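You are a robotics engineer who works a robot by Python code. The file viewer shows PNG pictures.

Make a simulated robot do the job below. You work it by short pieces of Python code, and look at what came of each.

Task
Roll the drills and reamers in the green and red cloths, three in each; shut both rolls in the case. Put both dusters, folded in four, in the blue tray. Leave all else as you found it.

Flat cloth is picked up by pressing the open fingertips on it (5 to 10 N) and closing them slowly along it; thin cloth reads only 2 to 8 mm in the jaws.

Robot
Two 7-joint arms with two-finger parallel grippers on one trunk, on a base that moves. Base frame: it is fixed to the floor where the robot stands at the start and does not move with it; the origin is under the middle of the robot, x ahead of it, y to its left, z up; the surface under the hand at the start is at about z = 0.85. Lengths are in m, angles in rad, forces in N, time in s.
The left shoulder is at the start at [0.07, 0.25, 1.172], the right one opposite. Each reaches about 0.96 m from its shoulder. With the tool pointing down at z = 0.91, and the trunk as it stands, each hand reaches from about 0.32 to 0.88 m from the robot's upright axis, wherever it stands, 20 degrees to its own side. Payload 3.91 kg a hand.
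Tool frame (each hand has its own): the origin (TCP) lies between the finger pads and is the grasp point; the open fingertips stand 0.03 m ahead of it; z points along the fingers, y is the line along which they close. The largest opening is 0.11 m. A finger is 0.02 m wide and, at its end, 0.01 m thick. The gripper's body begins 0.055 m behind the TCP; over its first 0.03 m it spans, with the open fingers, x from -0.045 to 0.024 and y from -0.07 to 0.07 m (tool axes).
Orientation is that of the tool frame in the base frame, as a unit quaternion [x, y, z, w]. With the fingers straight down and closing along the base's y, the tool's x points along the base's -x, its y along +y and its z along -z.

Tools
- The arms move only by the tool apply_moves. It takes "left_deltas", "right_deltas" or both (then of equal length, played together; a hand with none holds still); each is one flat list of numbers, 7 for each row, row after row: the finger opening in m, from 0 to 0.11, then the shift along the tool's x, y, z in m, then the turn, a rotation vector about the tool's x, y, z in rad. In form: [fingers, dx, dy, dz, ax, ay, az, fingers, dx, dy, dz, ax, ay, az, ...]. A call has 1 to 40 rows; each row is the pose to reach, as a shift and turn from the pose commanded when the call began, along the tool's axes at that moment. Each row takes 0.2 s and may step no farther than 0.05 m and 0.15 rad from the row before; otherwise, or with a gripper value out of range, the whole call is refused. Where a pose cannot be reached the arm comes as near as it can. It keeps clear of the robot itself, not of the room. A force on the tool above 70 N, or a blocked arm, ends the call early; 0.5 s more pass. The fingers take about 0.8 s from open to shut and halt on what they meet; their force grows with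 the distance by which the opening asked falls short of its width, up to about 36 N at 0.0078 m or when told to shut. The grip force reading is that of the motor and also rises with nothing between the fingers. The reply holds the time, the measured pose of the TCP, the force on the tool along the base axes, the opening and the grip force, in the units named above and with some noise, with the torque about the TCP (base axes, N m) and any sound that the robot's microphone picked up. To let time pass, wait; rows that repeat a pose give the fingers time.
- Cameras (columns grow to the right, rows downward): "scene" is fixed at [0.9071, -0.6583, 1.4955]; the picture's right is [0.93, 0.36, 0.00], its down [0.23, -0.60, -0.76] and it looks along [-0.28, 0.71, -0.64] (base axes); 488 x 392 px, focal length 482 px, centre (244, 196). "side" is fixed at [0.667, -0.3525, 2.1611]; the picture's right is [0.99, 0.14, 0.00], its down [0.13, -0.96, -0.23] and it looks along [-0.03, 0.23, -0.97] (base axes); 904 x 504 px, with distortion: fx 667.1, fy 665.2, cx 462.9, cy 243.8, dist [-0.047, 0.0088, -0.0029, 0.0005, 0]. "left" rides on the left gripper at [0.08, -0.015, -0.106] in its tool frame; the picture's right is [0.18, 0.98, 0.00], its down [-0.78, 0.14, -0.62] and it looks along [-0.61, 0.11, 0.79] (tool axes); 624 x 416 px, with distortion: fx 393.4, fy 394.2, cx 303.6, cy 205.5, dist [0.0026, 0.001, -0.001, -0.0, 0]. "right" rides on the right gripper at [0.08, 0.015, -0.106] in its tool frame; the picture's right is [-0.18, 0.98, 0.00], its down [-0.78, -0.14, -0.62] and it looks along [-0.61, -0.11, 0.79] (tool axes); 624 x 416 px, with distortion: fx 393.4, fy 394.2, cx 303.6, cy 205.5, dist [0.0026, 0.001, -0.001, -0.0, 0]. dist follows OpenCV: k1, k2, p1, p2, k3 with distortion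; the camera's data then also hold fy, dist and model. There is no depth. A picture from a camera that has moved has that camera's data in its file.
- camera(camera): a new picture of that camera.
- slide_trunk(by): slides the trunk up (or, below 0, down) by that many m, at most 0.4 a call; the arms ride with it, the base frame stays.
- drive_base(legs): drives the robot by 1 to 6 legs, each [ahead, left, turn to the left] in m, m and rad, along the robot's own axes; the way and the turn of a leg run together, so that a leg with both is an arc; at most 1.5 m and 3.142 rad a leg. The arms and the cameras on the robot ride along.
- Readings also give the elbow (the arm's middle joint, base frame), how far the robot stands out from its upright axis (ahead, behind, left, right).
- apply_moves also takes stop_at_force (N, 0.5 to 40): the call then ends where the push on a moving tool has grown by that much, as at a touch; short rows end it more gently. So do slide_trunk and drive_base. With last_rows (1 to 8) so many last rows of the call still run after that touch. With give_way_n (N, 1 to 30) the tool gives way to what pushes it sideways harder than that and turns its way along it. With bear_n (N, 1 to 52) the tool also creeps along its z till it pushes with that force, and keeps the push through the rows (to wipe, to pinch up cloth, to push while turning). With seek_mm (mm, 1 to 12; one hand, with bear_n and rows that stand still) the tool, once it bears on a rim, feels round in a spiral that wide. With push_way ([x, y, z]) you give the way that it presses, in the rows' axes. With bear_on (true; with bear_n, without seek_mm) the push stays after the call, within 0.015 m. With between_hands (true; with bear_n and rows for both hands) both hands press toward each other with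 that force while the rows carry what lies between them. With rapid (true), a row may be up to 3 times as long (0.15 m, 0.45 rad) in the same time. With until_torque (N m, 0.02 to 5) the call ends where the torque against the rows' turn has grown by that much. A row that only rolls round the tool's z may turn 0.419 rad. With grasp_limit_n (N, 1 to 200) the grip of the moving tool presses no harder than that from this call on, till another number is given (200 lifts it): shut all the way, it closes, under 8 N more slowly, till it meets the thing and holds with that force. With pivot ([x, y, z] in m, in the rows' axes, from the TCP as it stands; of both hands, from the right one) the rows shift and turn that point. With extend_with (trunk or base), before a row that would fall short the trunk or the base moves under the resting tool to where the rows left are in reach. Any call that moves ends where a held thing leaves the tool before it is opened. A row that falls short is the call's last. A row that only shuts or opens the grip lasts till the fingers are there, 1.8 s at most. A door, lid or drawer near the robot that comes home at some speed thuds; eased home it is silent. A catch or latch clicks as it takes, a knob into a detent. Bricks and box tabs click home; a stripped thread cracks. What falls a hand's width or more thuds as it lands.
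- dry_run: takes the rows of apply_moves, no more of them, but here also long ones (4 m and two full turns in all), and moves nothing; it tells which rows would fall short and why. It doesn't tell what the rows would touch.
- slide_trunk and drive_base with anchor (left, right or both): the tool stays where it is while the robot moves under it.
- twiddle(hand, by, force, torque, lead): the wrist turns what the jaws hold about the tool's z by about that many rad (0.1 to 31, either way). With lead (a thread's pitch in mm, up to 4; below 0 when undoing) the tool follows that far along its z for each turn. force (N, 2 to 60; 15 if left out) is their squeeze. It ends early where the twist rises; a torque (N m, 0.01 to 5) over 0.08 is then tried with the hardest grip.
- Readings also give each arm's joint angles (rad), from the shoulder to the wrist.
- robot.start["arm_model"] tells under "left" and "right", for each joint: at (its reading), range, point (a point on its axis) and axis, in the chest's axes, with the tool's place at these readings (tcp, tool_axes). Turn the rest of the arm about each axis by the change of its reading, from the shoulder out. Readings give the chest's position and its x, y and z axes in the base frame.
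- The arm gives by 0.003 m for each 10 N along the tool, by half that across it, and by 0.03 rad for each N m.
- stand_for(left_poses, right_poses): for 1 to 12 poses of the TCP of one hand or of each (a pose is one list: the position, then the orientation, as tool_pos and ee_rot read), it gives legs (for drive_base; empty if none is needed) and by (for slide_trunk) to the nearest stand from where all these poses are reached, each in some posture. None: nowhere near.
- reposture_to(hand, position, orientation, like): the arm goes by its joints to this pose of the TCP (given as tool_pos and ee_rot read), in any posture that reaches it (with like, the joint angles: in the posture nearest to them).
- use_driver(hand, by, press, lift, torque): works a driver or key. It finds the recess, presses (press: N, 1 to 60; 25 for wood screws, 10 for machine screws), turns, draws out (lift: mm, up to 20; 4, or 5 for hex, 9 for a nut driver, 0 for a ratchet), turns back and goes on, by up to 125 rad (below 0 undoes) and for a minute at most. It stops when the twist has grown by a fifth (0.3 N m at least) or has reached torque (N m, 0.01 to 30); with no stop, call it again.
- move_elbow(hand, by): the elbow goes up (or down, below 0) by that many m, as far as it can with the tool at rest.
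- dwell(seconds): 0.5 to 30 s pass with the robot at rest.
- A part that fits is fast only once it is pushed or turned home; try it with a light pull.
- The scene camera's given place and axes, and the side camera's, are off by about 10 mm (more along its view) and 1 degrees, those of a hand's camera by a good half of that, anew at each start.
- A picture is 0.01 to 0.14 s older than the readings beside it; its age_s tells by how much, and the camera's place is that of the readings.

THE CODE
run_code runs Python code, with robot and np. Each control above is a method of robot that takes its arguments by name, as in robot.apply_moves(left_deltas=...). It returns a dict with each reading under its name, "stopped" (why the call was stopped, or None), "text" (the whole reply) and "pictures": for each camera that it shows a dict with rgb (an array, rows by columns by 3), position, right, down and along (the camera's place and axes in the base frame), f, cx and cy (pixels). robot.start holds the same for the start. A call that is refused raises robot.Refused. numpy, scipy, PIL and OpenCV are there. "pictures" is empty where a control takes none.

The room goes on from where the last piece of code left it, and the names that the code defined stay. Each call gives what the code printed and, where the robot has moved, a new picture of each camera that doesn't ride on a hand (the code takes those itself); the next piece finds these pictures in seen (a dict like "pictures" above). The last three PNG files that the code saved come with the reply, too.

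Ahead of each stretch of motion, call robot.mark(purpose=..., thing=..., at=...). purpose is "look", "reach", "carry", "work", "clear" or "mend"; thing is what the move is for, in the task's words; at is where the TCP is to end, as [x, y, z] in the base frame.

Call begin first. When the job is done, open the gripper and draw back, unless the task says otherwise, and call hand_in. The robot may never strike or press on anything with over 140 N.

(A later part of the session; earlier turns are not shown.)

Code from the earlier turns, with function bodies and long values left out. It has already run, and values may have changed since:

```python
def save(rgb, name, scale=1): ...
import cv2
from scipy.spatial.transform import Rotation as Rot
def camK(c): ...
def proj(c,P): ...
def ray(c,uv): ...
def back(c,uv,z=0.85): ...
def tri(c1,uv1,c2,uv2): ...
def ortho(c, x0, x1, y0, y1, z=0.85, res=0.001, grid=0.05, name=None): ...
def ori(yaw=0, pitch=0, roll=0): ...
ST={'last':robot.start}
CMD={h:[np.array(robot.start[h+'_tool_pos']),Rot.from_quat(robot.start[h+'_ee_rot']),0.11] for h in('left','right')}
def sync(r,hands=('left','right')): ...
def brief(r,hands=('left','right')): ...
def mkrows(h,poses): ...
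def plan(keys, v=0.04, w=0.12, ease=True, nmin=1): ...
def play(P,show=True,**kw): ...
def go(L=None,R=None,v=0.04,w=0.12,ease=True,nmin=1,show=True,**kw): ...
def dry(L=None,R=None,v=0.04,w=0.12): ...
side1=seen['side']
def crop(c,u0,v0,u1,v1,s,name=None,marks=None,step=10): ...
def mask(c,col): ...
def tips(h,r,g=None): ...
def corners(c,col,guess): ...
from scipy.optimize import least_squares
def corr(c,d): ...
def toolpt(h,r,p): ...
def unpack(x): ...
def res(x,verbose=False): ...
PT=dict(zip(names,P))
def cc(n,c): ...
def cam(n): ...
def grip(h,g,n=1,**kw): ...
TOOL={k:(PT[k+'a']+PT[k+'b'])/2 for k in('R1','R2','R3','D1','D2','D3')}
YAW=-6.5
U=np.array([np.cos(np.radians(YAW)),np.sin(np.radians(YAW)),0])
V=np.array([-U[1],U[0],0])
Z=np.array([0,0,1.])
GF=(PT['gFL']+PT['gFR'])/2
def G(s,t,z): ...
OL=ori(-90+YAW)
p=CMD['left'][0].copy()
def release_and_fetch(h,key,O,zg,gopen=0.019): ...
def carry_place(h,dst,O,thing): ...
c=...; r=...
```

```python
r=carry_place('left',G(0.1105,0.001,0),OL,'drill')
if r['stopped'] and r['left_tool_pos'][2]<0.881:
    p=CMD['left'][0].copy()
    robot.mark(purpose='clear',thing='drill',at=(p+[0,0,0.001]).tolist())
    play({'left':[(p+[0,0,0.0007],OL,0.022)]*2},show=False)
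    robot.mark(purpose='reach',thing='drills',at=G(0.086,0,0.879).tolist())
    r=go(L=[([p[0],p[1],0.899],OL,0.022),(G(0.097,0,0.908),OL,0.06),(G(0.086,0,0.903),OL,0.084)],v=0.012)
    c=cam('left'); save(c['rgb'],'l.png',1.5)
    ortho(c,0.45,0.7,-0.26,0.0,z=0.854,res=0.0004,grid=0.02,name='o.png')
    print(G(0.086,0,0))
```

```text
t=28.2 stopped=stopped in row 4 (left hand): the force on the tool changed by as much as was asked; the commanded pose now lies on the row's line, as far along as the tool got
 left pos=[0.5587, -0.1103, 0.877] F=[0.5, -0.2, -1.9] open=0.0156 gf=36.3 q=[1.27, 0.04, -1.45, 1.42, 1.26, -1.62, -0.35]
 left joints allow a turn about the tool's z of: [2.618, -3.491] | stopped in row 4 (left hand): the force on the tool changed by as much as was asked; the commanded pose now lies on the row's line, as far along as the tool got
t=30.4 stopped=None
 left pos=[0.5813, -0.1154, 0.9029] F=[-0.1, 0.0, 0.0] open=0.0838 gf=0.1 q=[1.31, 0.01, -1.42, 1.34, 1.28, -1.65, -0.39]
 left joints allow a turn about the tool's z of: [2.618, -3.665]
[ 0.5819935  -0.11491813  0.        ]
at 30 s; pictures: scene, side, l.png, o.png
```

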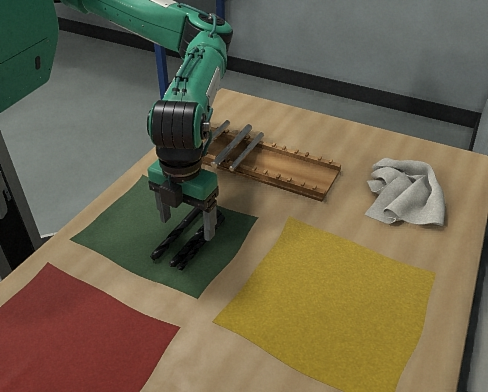

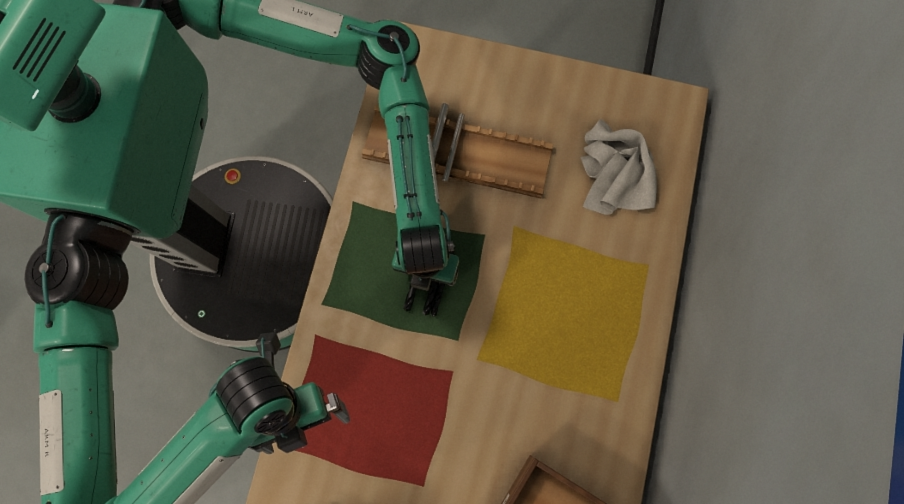

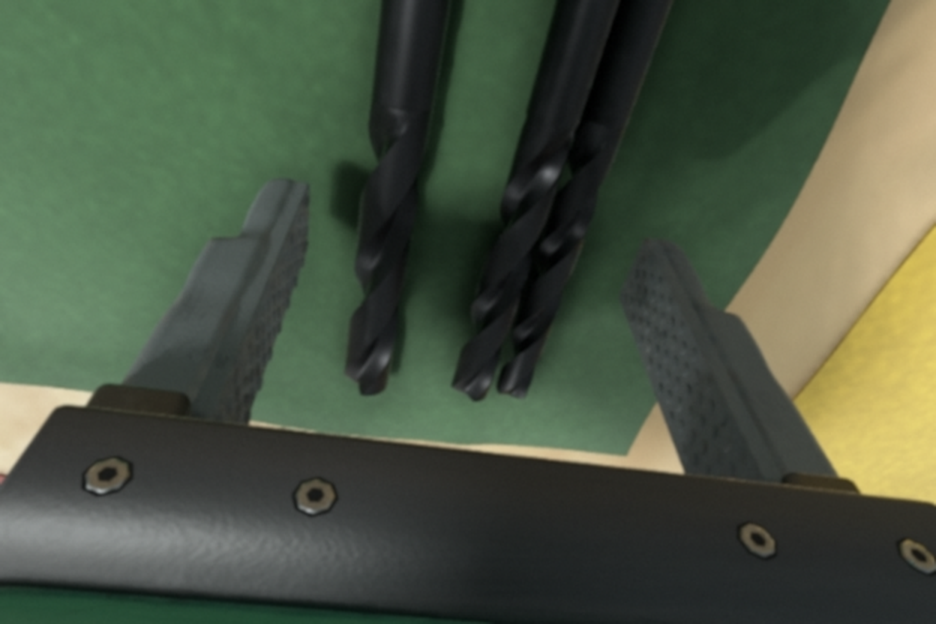

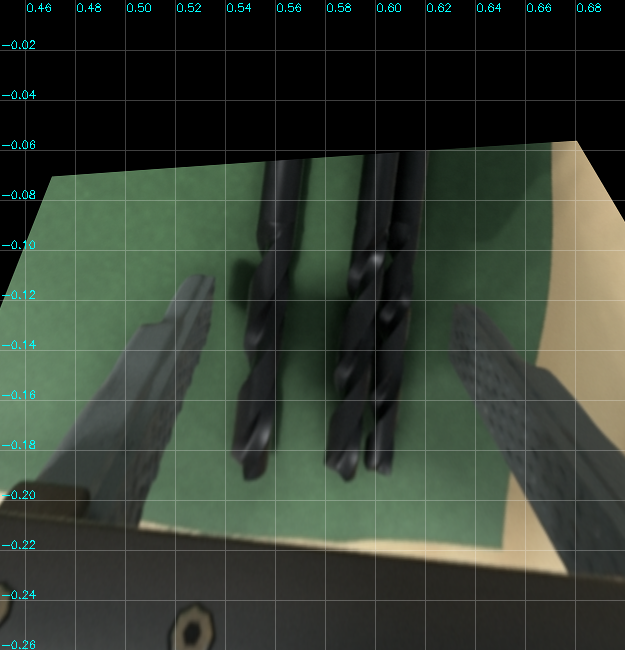

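```python
r=go(L=[(G(0.086,0,0.8795),OL,0.084)],v=0.012,show=False)
robot.mark(purpose='work',thing='drills',at=G(0.086,0,0.8795).tolist())
pp=G(0.086,0,0.8795)
r=play({'left':[(pp,OL,g) for g in (0.074,0.066,0.060,0.054,0.049,0.045,0.041,0.041,0.041)]})
c=cam('left'); save(c['rgb'],'l.png',1.5)
```

```text
t=33.7 stopped=None
 left pos=[0.5811, -0.1152, 0.8801] F=[-0.4, 0.1, 1.6] open=0.0429 gf=6.3 q=[1.28, 0.01, -1.44, 1.32, 1.26, -1.62, -0.4]
 left joints allow a turn about the tool's z of: [2.618, -3.665]
at 34 s; pictures: scene, side, l.png
```

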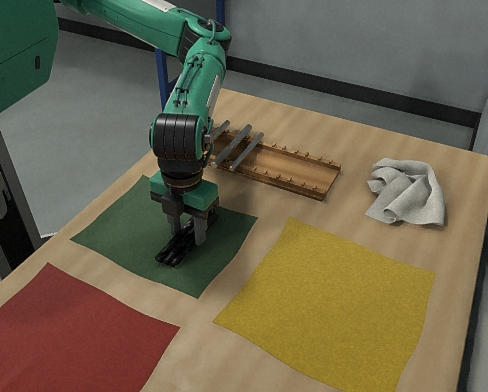

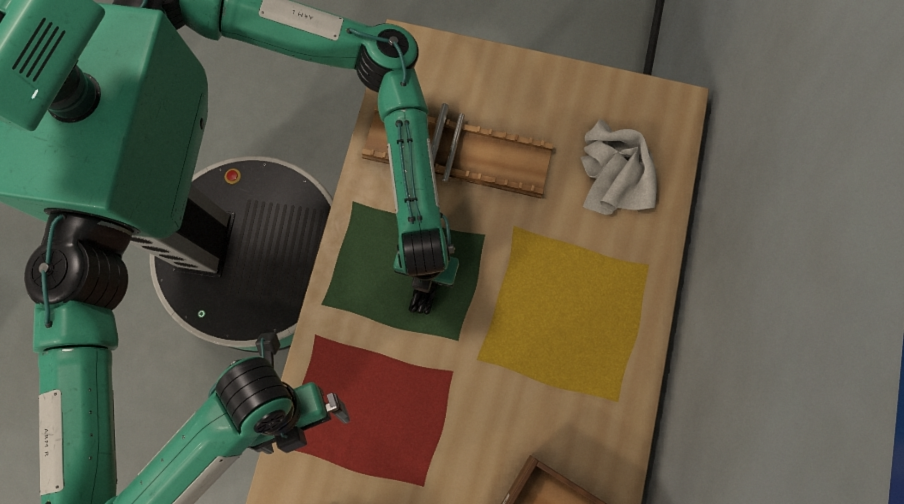

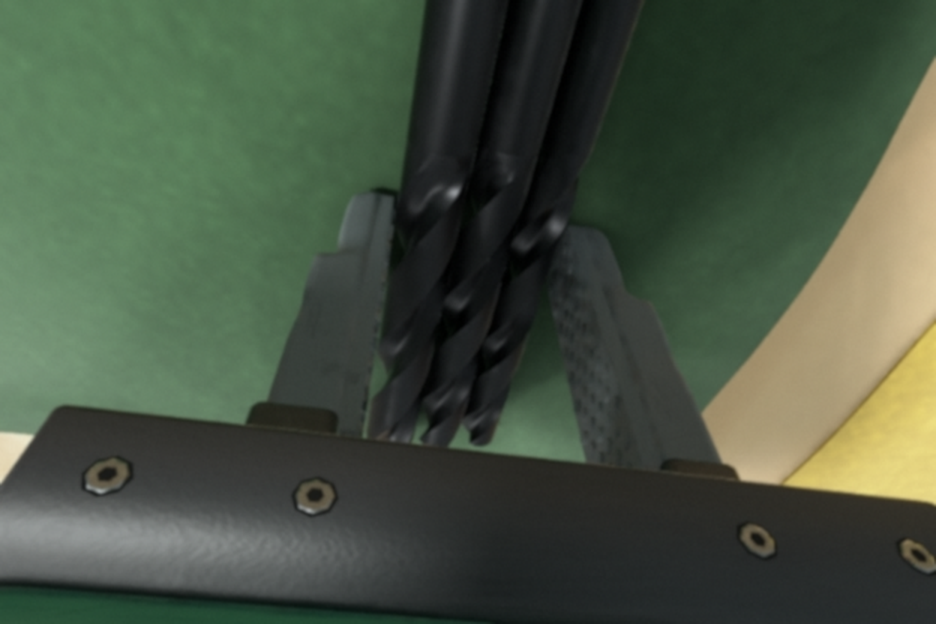

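```python
AM=robot.start['arm_model']
def fk(h,q,r=None):
    r=r or ST['last']; m=AM[h]
    Rm=np.eye(3); t=np.zeros(3); pts=[]
    for i in range(7):
        a=np.array(m['axis'][i]); p=np.array(m['point'][i])
        pts.append(Rm@p+t)
        Ri=Rot.from_rotvec(a/np.linalg.norm(a)*(q[i]-m['at'][i])).as_matrix()
        t=Rm@(p-Ri@p)+t; Rm=Rm@Ri
    C=np.array(r['chest axes']).T; cp=np.array(r['chest position'])
    return cp+C@(Rm@np.array(m['tcp'])+t), C@Rm@np.array(m['tool_axes']).T, np.array([cp+C@p for p in pts])
def ik(h,p,O,q0,r=None):
    rg=np.array(AM[h]['range']); q0=np.clip(q0,rg[:,0]+1e-3,rg[:,1]-1e-3)
    def f(q):
        a,b,_=fk(h,q,r); return np.r_[(a-p)*10,Rot.from_matrix(b@O.as_matrix().T).as_rotvec()*2,0.003*(q-q0)]
    s=least_squares(f,q0,bounds=(rg[:,0],rg[:,1])); return s.x,np.linalg.norm(s.fun[:6])
print(fk('left',r['left_joint angles'])[0],r['left_tool_pos'])
for t in (0.085,0.075):
  print(t)
  dry(L=[(G(0.086,0,0.92),OL,0.05),(G(0.025,t,0.92),OL,0.04),(G(0.025,t,0.877),OL,0.04),(G(0.27,t,0.877),OL,0.04),(G(0.1,t,1.05),OL,0.04),(G(-0.06,t,0.877),OL,0.04)],
    R=[([0.52,-0.32,1.05],ori(-80,5),0.05),(G(0.025,-t,0.92),OL,0.04),(G(0.025,-t,0.877),OL,0.04),(G(0.27,-t,0.877),OL,0.04),(G(0.1,-t,1.05),OL,0.04),(G(-0.06,-t,0.877),OL,0.04)])
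OR=ori(90+YAW)
for s in (0.025,0.27):
    for q0 in ([1.3,0.4,-1.4,1.5,-1.3,1.6,2.5],[1.3,0.4,-1.4,1.5,1.7,-1.6,0]):
        q,e=ik('right',G(s,-0.075,0.877),OR,np.array(q0)); print(s,q.round(2),round(e,4))
```

```text
[ 0.57774378 -0.11583336  0.88233006] [0.5811, -0.1152, 0.8801]
0.085
40 rows: every row is in reach
0.075
40 rows: right hand would fall short: row 12 (row 12: the arm would meet the other arm; short by 0.019 m and 0.017 rad; another posture of the arm reaches the last pose; with extend_with the robot looks for a place from which the rows are in reach)
0.025 [ 1.36  0.64 -1.52  1.56 -1.74  1.49  2.6 ] 0.0
0.025 [ 1.35  0.64 -1.52  1.56  1.4  -1.49 -0.54] 0.0
0.27 [ 0.73  0.71 -0.98  2.31 -2.06  1.93  3.  ] 0.0
0.27 [ 1.23  0.83 -1.54  2.31  1.25 -1.57  0.02] 0.0
at 34 s; pictures: scene, side
```

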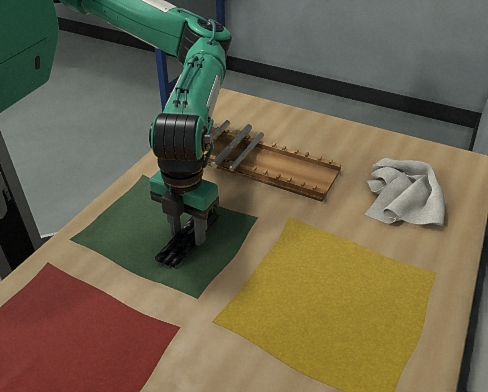

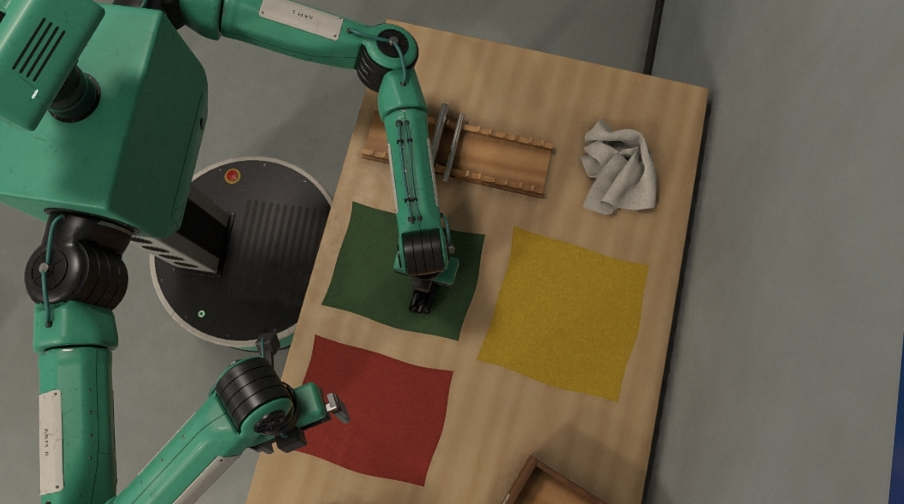

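```python
def st(P,org=None):
    org=GF if org is None else org
    P=np.atleast_2d(P); return np.c_[-(P-org)@U,(P-org)@V]
def outline(c,col,z=0.846):
    m=mask(c,col).astype(np.uint8); cs,_=cv2.findContours(m,cv2.RETR_EXTERNAL,cv2.CHAIN_APPROX_NONE)
    return back(c,max(cs,key=len)[:,0,:].astype(float),z)
o=st(outline(cc('side',side1),'green'))
for t in (-0.085,-0.04,0,0.04,0.085):
    m=o[np.abs(o[:,1]-t)<0.01]; print(t,m[m[:,0]<0.1,0].mean().round(4),m[m[:,0]>0.1,0].mean().round(4))
robot.mark(purpose='clear',thing='drills',at=G(0.086,0,0.8795).tolist())
play({'left':[(pp,OL,0.052)]*2},show=False)
robot.mark(purpose='reach',thing='green cloth',at=G(0.018,0.085,0.895).tolist())
r=go(L=[(G(0.086,0,0.91),OL,0.052),(G(0.04,0.075,0.925),OL,0.035),(G(0.018,0.087,0.915),OL,0.03),(G(0.018,0.087,0.895),OL,0.03)],
     R=[([0.47,-0.40,1.12],ori(-66,12),0.1),([0.58,-0.26,0.98],ori(-92,2),0.04),(G(0.018,-0.087,0.92),OL,0.03),(G(0.018,-0.087,0.895),OL,0.03)],v=[0.025,0.045,0.035,0.02])
cl=cam('left'); cr=cam('right'); save(cl['rgb'],'l.png',1.5); save(cr['rgb'],'r.png',1.5)
```

```text
-0.085 0.0015 0.2729
-0.04 -0.0031 0.2716
0 -0.0067 0.2722
0.04 -0.0036 0.2704
0.085 0.0004 0.2715
t=37.6 stopped=None
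 left pos=[0.6585, -0.0361, 0.8953] F=[0.3, 0.1, 0.1] open=0.0317 gf=0.1 q=[1.33, 0.12, -1.4, 1.22, 1.29, -1.61, -0.62]
 right pos=[0.638, -0.2097, 0.8947] F=[-0.5, -0.9, 0.4] open=0.0299 gf=0.2 q=[1.36, 0.68, -1.47, 1.58, -1.74, 1.53, -0.56]
 left joints allow a turn about the tool's z of: [2.269, -3.84] | right joints allow a turn about the tool's z of: [3.665, -2.443]
at 38 s; pictures: scene, side, l.png, r.png
```

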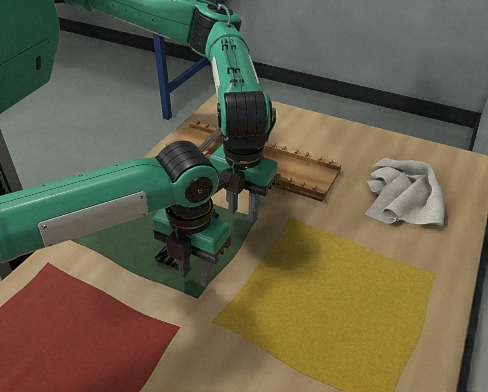

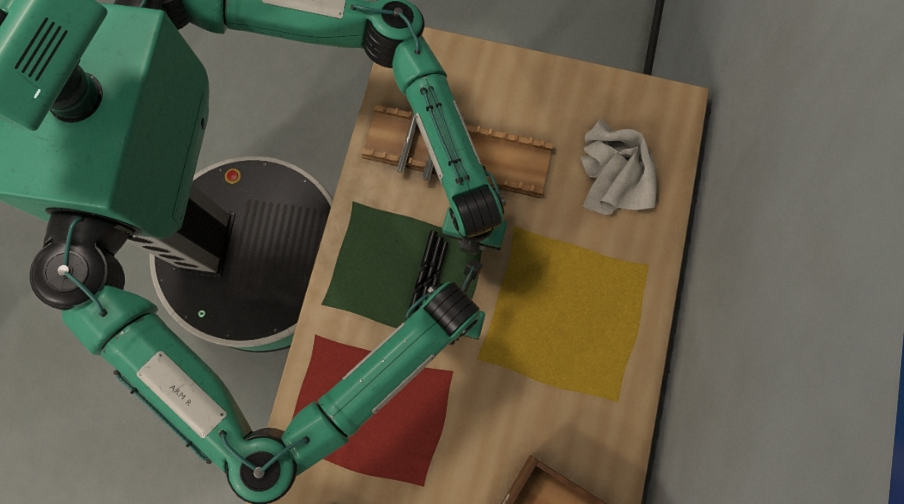

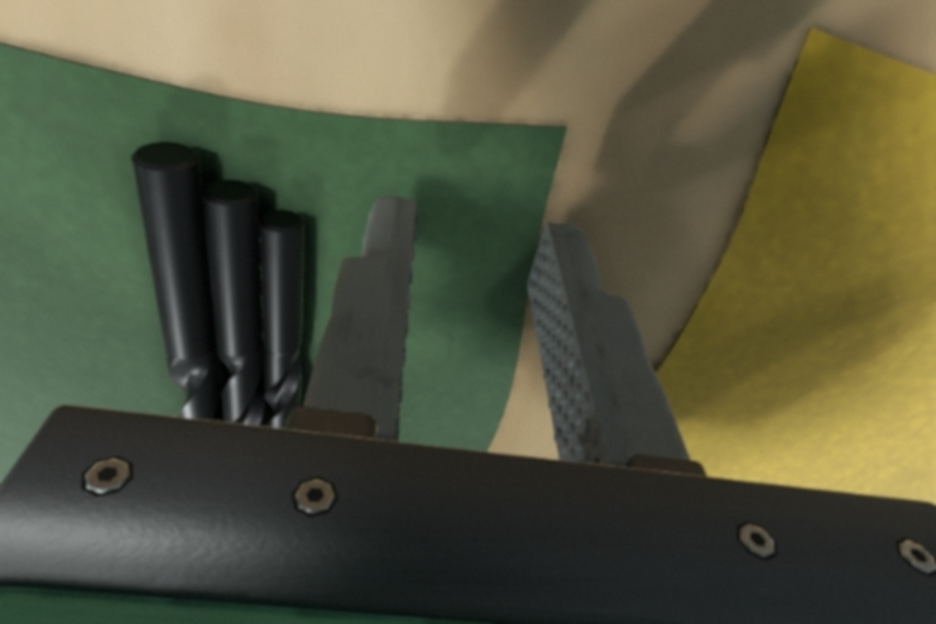

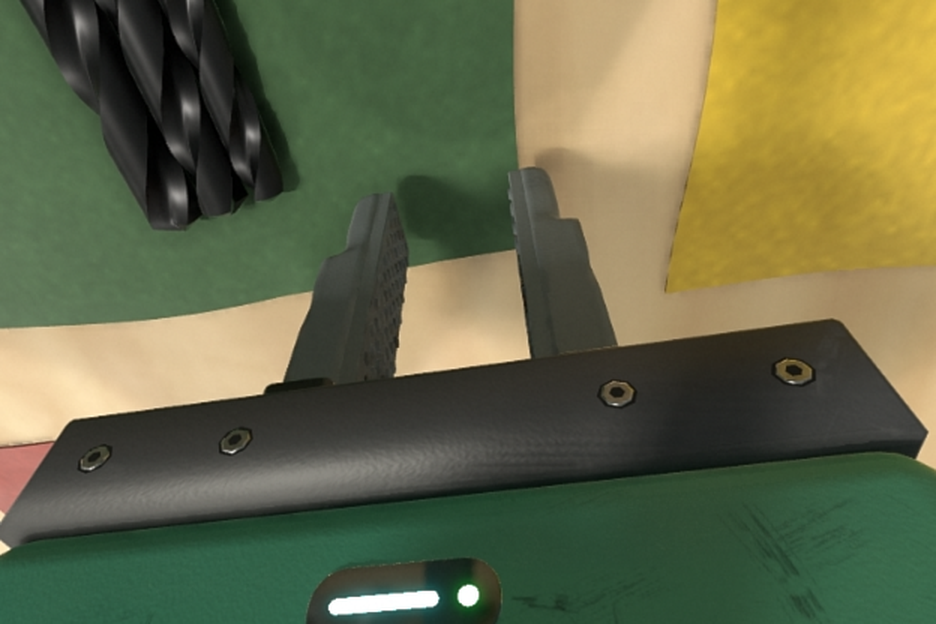

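```python
r=go(L=[(G(0.020,0.087,0.880),OL,0.03)],R=[(G(0.021,-0.087,0.880),OL,0.03)],v=0.01,show=False)
robot.mark(purpose='work',thing='green cloth',at=G(0.032,0.087,0.876).tolist())
r=play({h:[tuple(CMD[h])]*3 for h in('left','right')},bear_n=7)
cl=cam('left'); cr=cam('right'); save(np.hstack([cl['rgb'],cr['rgb']]),'a.png',1.3)
n=8
r=play({h:[(CMD[h][0]-U*0.012*min(1,i/n),CMD[h][1],0.03*max(0,1-i/n)) for i in range(1,n+3)] for h in('left','right')},bear_n=7)
cl=cam('left'); cr=cam('right'); save(np.hstack([cl['rgb'],cr['rgb']]),'b.png',1.3)
```

```text
t=39.6 stopped=None
 left pos=[0.6568, -0.0366, 0.8754] F=[0.1, -0.9, 7.8] open=0.0288 gf=0.8 q=[1.3, 0.12, -1.41, 1.21, 1.27, -1.58, -0.62]
 right pos=[0.6348, -0.2099, 0.8784] F=[-0.5, -0.5, 6.8] open=0.0299 gf=0.0 q=[1.33, 0.68, -1.48, 1.58, -1.76, 1.51, -0.56]
 left joints allow a turn about the tool's z of: [2.269, -4.014] | right joints allow a turn about the tool's z of: [3.84, -2.443]
t=41.8 stopped=None
 left pos=[0.6457, -0.0348, 0.8755] F=[1.8, -1.4, 7.5] open=0.0022 gf=27.2 q=[1.29, 0.14, -1.41, 1.26, 1.26, -1.59, -0.59]
 right pos=[0.6238, -0.2079, 0.8786] F=[0.8, 0.9, 6.1] open=0.0022 gf=20.0 q=[1.33, 0.69, -1.48, 1.62, -1.76, 1.51, -0.53]
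 left joints allow a turn about the tool's z of: [2.443, -4.014] | right joints allow a turn about the tool's z of: [3.665, -2.443]
at 42 s; pictures: scene, side, a.png, b.png
```

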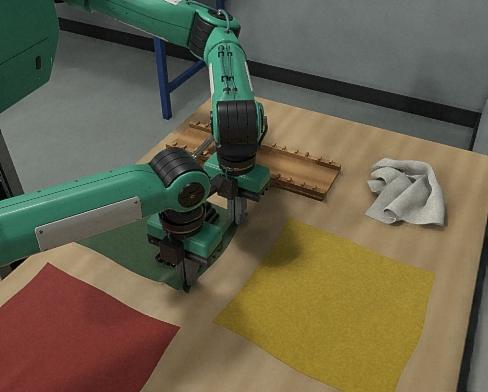

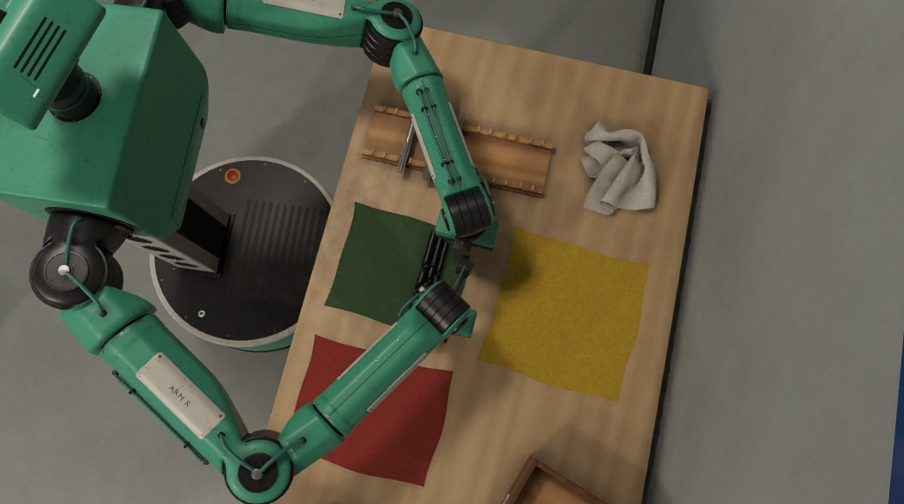

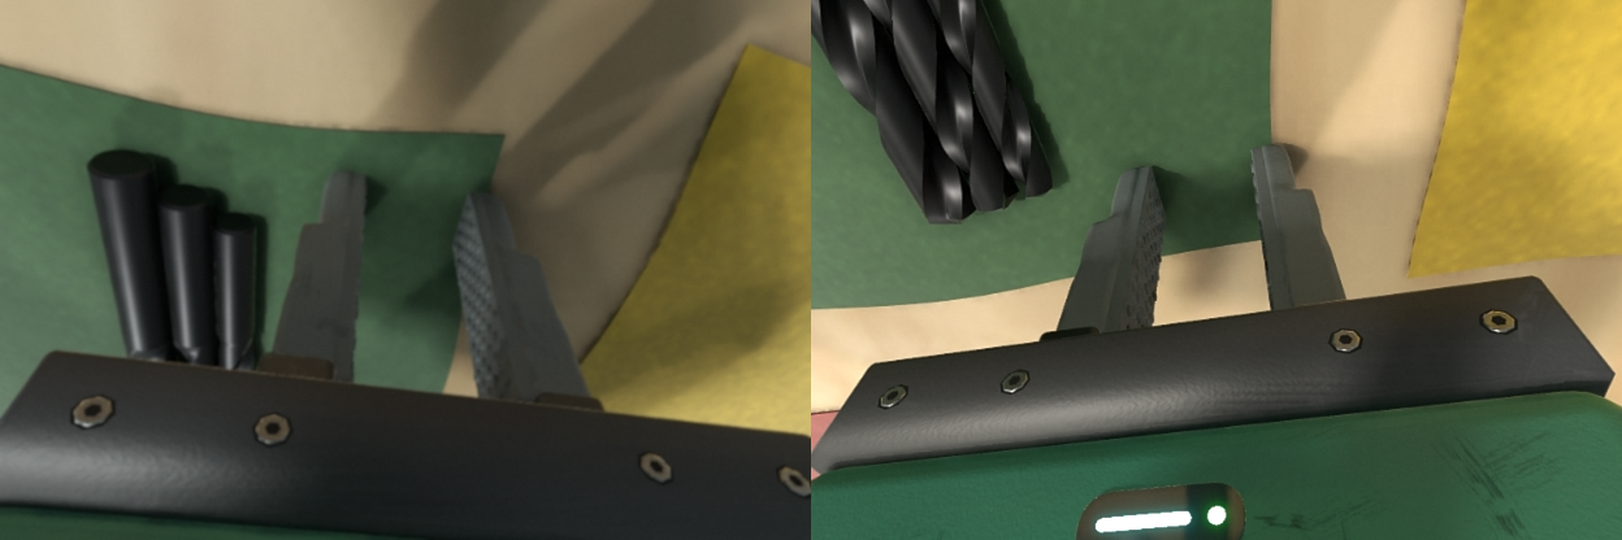

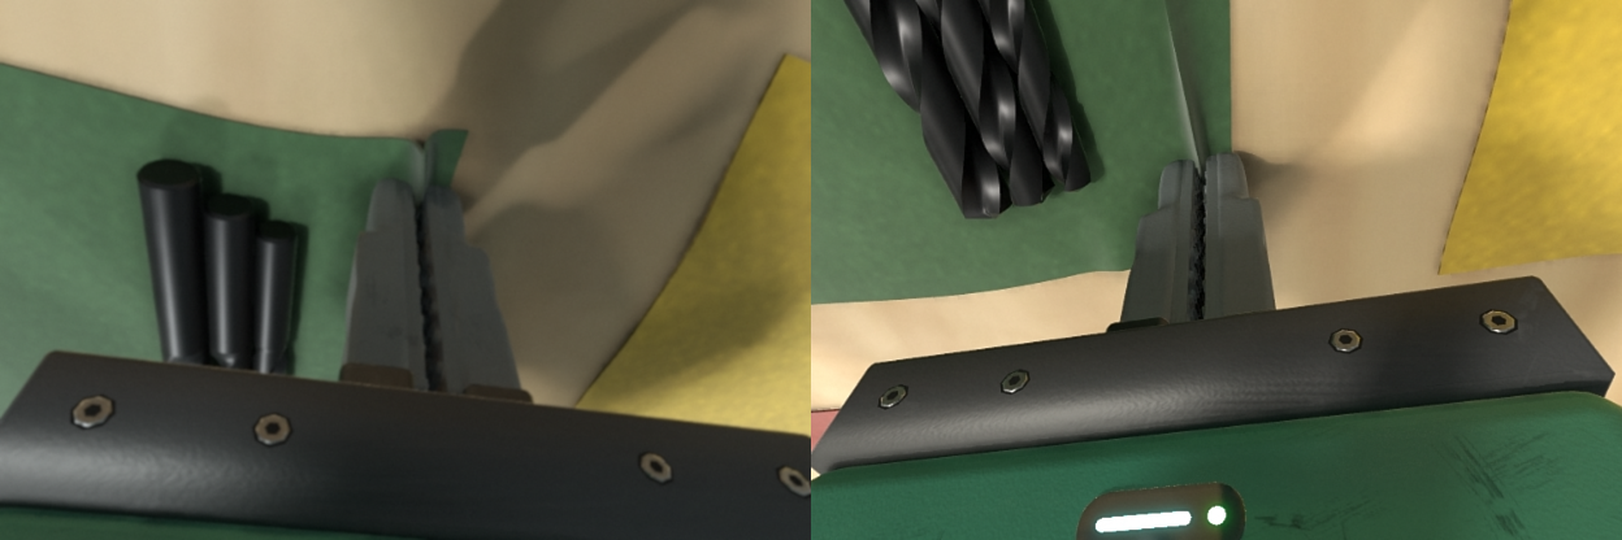

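```python
print(st(back(cl,[(211.5,182),(177,163),(129,136)],0.853)))
print(st(back(cr,[(203,135),(173,152),(135,160)],0.853)))
ZT={'left':0.8458,'right':0.8488}   # told fingertip height at the table
TT={'left':0.087,'right':-0.087}
def tipPose(h,s,hh,tilt,g,org=None,t=None):
    # tilt>0: the hand's body leans toward the robot (growing s)
    org=GF if org is None else org
    O=Rot.from_rotvec(-V*np.radians(tilt))*OL
    tip=org-s*U+(TT[h] if t is None else t)*V+Z*(ZT[h]+hh)
    return (tip-O.apply([0,0,0.03]),O,g)
def both(path,org=None,**kw):
    kk={k:kw.pop(k) for k in list(kw) if k in('v','w','ease','nmin')}
    return play(plan({h:[tipPose(h,*p,org=org) for p in path] for h in('left','right')},**kk),**kw)
def look2(name='a.png',s=1.3):
    global cl,cr
    cl=cam('left'); cr=cam('right'); save(np.hstack([cl['rgb'],cr['rgb']]),name,s)
print(tipPose('left',0.08,0.03,45,0)[0], st(tipPose('left',0.08,0.03,45,0)[0]))
robot.mark(purpose='work',thing='green cloth',at=tipPose('left',0.078,0.028,40,0)[0].tolist())
r=both([(0.034,0.010,4,0),(0.044,0.025,15,0),(0.060,0.033,28,0),(0.078,0.029,40,0)],v=0.012,w=0.09)
look2()
```

```text
[[0.06984484 0.07633112]
 [0.08229044 0.08252244]
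 [0.09816314 0.09064617]]
[[ 0.07192119 -0.07514037]
 [ 0.0864149  -0.08030475]
 [ 0.10319755 -0.08112542]]
[ 0.57672677 -0.02675519  0.8970132 ] [[0.1012132 0.087    ]]
t=44.3 stopped=None
 left pos=[0.5797, -0.0271, 0.8943] F=[0.2, -3.1, -0.1] open=0.0022 gf=27.5 q=[1.27, 0.32, -1.59, 1.89, 0.57, -1.48, -0.08]
 right pos=[0.5605, -0.1997, 0.8973] F=[-0.1, 1.9, 0.3] open=0.0022 gf=19.9 q=[1.25, 0.86, -1.58, 2.18, -2.59, 1.43, -0.03]
 left joints allow a turn about the tool's z of: [3.84, -3.665] | right joints allow a turn about the tool's z of: [3.491, -3.491]
at 45 s; pictures: scene, side, a.png
```

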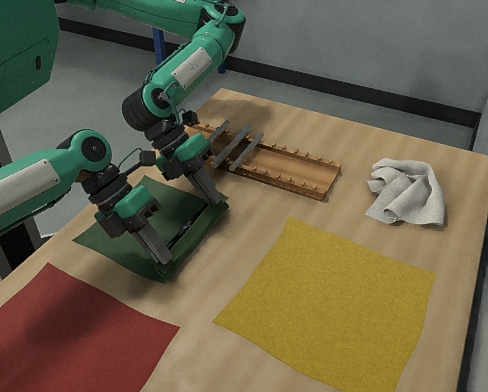

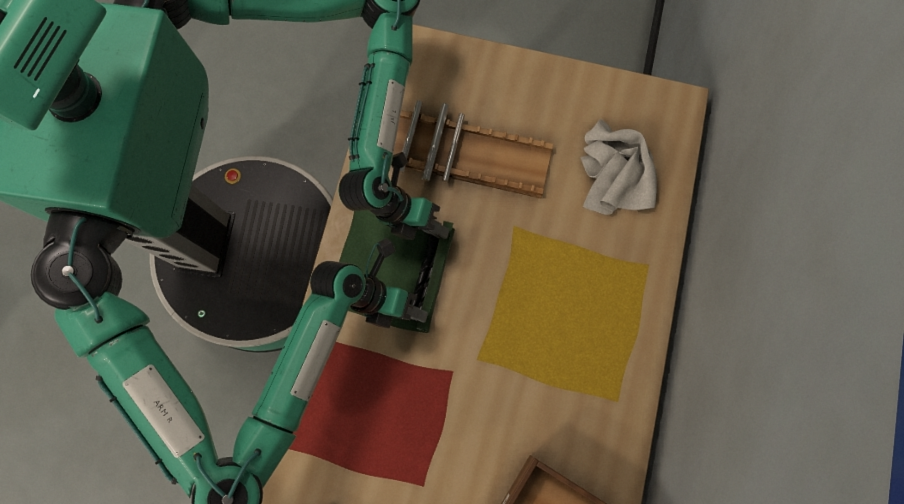

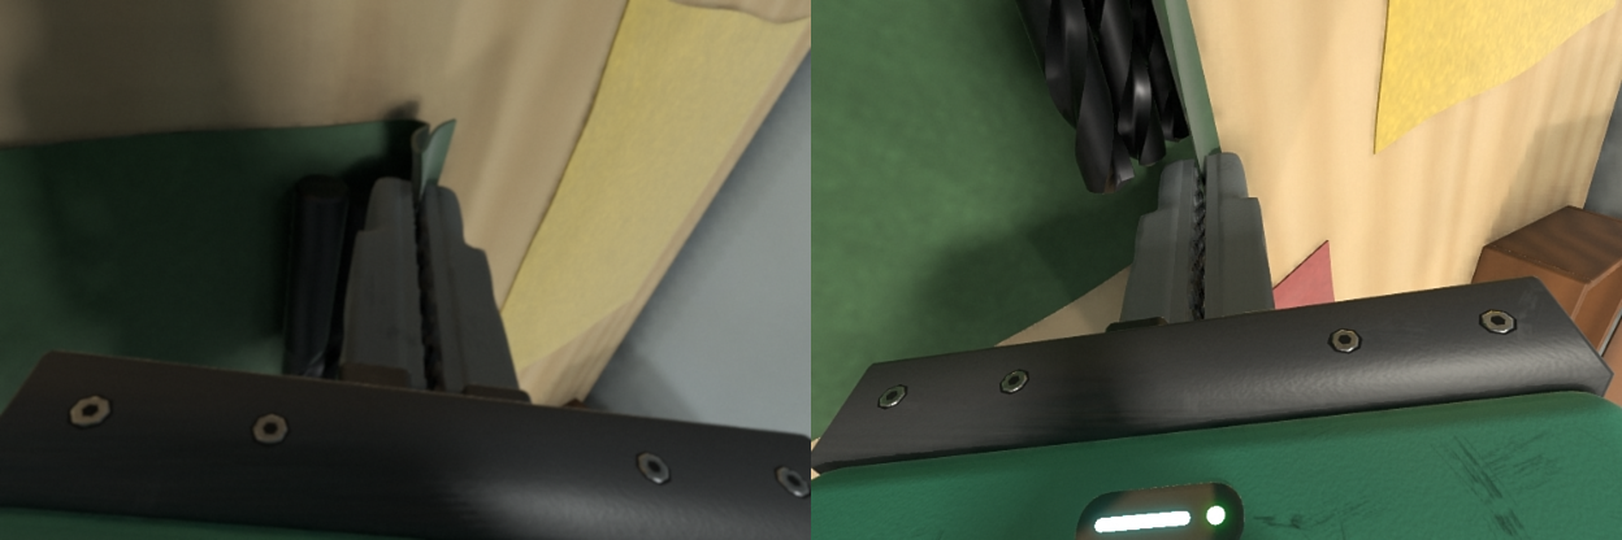

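```python
sc=cc('scene',seen['scene']); sd=cc('side',seen['side'])
a=crop(sc,125,180,245,300,7); b=crop(sd,370,210,490,330,7)
save(np.hstack([a,b]),'a.png')
def gam(im,g=0.55): return (255*(np.asarray(im)/255.)**g).astype(np.uint8)
save(np.hstack([gam(crop(cl,190,60,390,300,4)),gam(crop(cr,150,0,350,240,4))]),'b.png')
print(st(back(cl,[(246,144)],0.855)), st(back(cr,[(232,143),(262,122),(282,104)],0.854)))
```

```text
[[0.1016439  0.09153991]] [[ 0.10017917 -0.08225559]
 [ 0.08393506 -0.08010596]
 [ 0.07202762 -0.07691241]]
at 45 s; pictures: a.png, b.png
```

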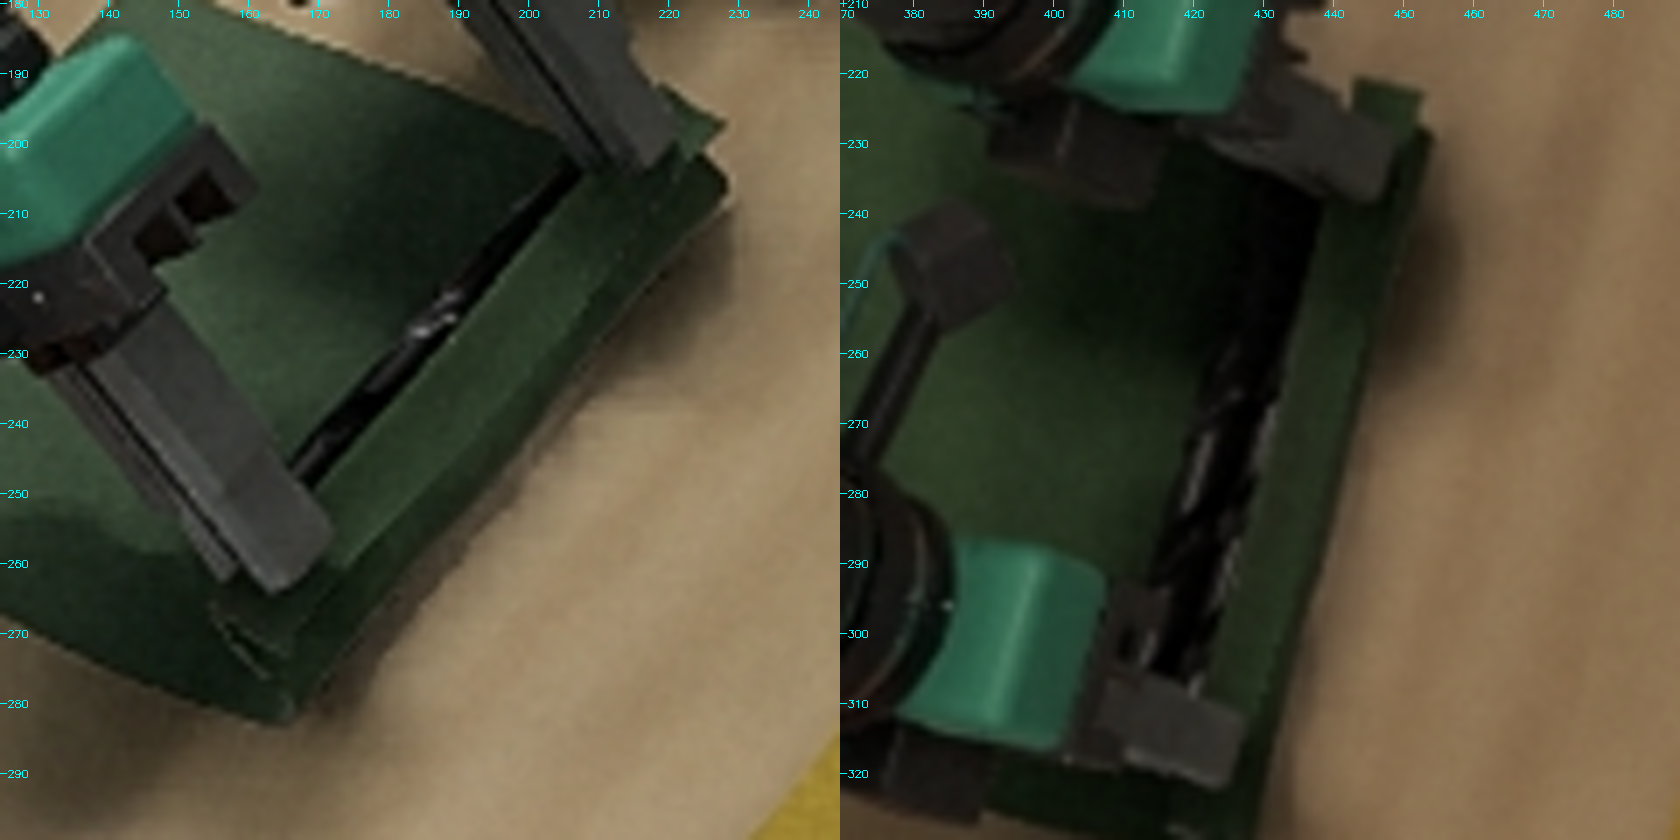

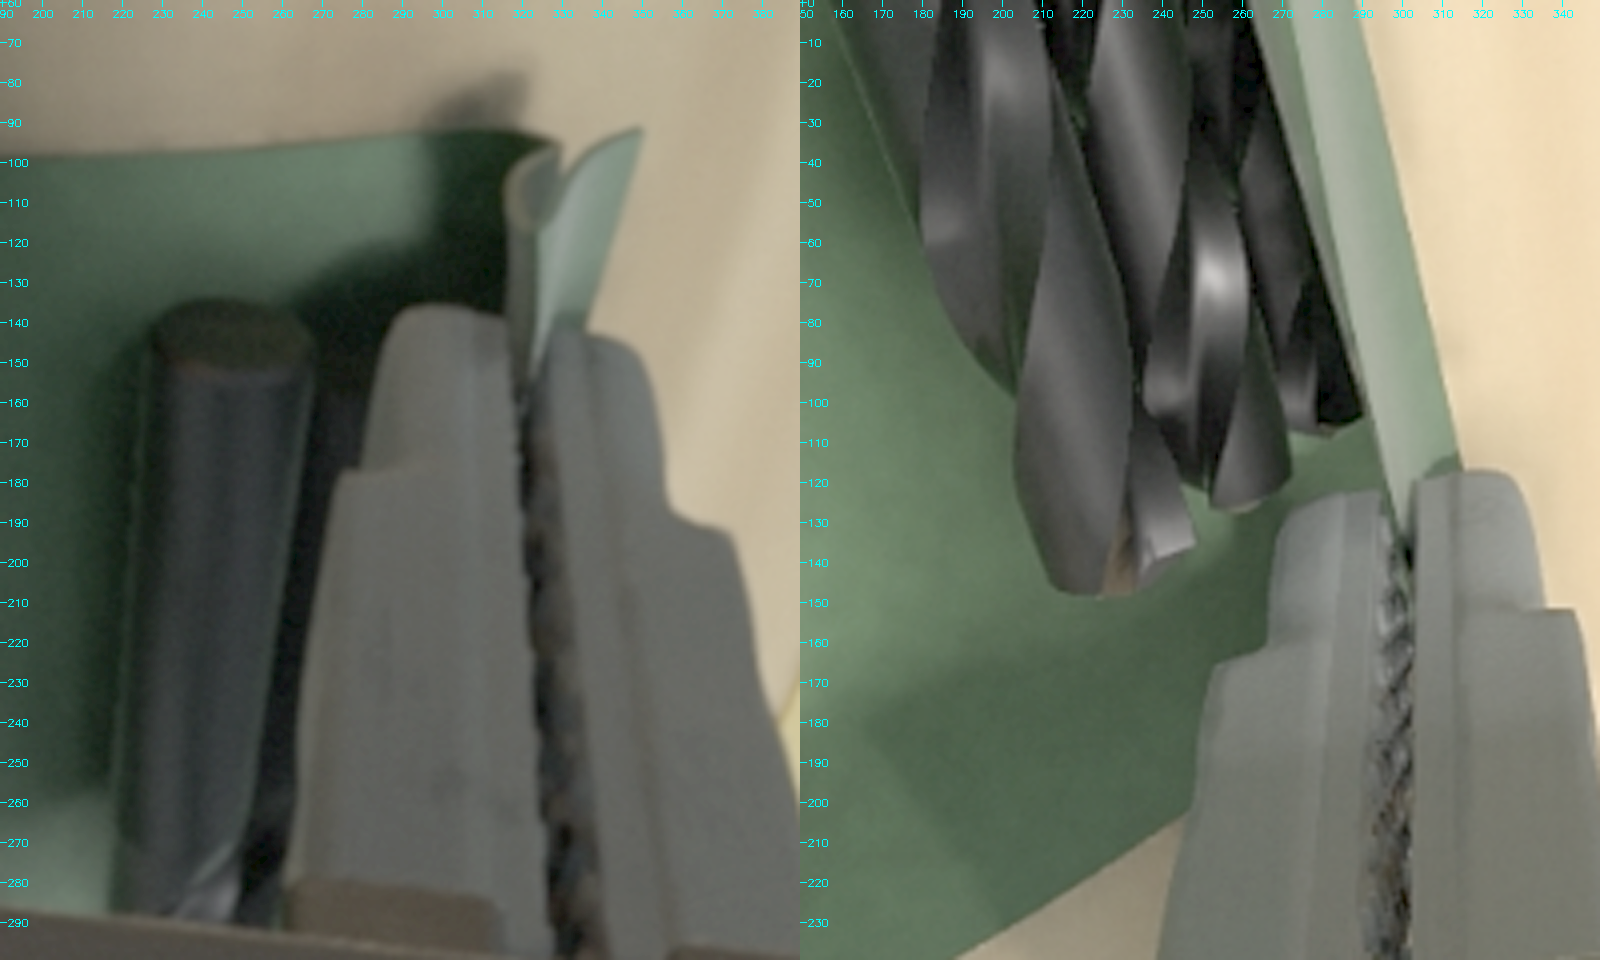

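```python
TT={'left':0.086,'right':-0.086}
robot.mark(purpose='work',thing='green cloth',at=tipPose('left',0.106,0.026,45,0)[0].tolist())
r=both([(0.092,0.027,45,0),(0.106,0.026,45,0)],v=0.006,w=0.09)
look2()
sc=cc('scene',seen['scene'])
```

```text
t=47.7 stopped=None
 left pos=[0.5491, -0.0241, 0.8913] F=[-0.1, -1.6, 4.2] open=0.0022 gf=27.7 q=[1.24, 0.33, -1.63, 1.99, 0.44, -1.55, 0.01]
 right pos=[0.5299, -0.1951, 0.8944] F=[-0.4, 0.5, 3.9] open=0.0022 gf=20.0 q=[1.22, 0.86, -1.64, 2.28, -2.75, 1.49, 0.06]
 left joints allow a turn about the tool's z of: [4.014, -3.665] | right joints allow a turn about the tool's z of: [3.142, -3.665]
at 49 s; pictures: scene, side, a.png
```

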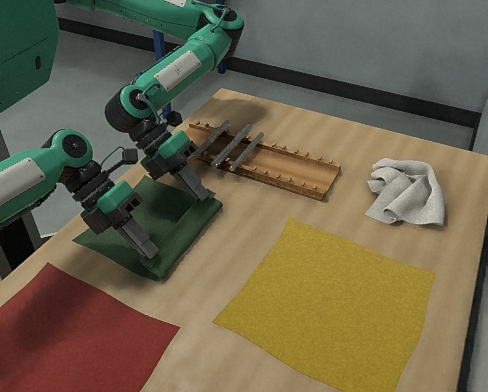

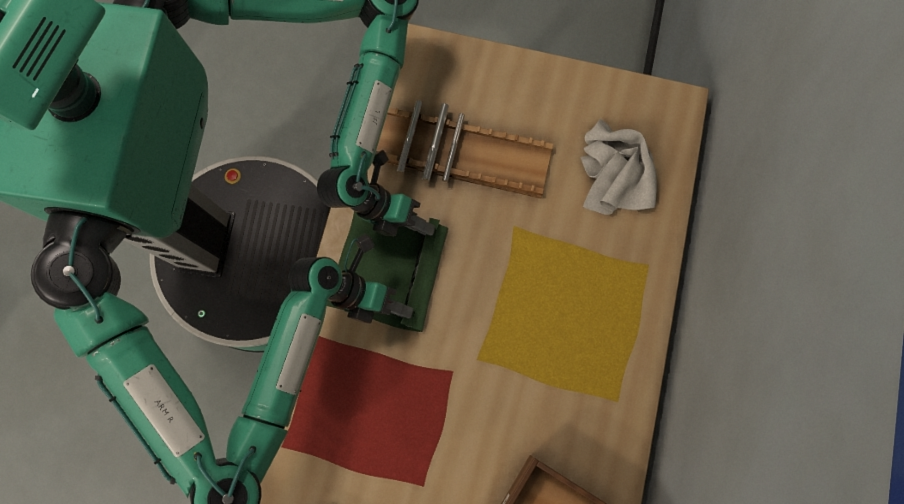

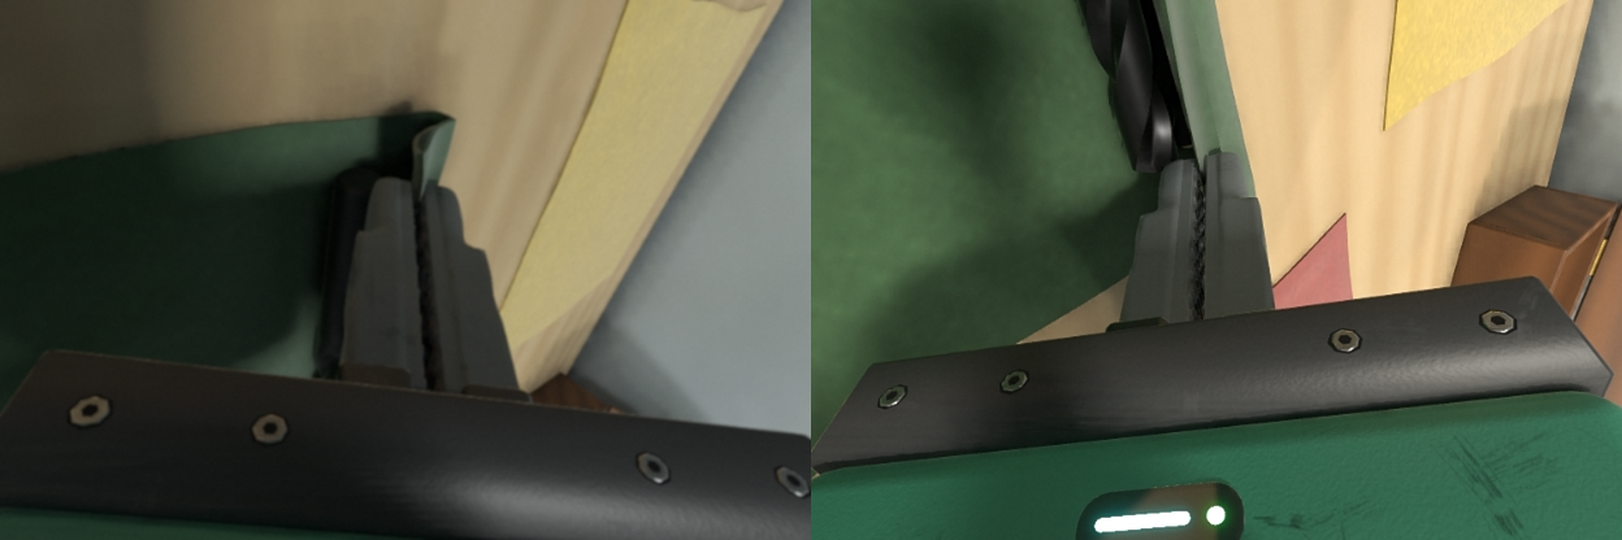

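```python
robot.mark(purpose='clear',thing='green cloth',at=tipPose('left',0.165,0.04,35,0)[0].tolist())
r=both([(0.109,0.032,45,0.012),(0.125,0.033,45,0.014),(0.145,0.036,42,0.016),(0.17,0.045,33,0.02)],v=[0.004,0.007,0.01,0.015],w=0.09)
look2()
```

```text
t=51.3 stopped=None
 left pos=[0.4908, -0.017, 0.9136] F=[0.5, -0.2, -0.2] open=0.0189 gf=0.1 q=[1.24, 0.33, -1.54, 2.11, 0.69, -1.68, 0.01]
 right pos=[0.4724, -0.1887, 0.9167] F=[-0.3, -0.5, 0.0] open=0.0187 gf=0.0 q=[1.25, 0.87, -1.56, 2.39, -2.45, 1.6, 0.06]
 left joints allow a turn about the tool's z of: [3.84, -3.665] | right joints allow a turn about the tool's z of: [3.665, -3.665]
at 51 s; pictures: scene, side, a.png
```

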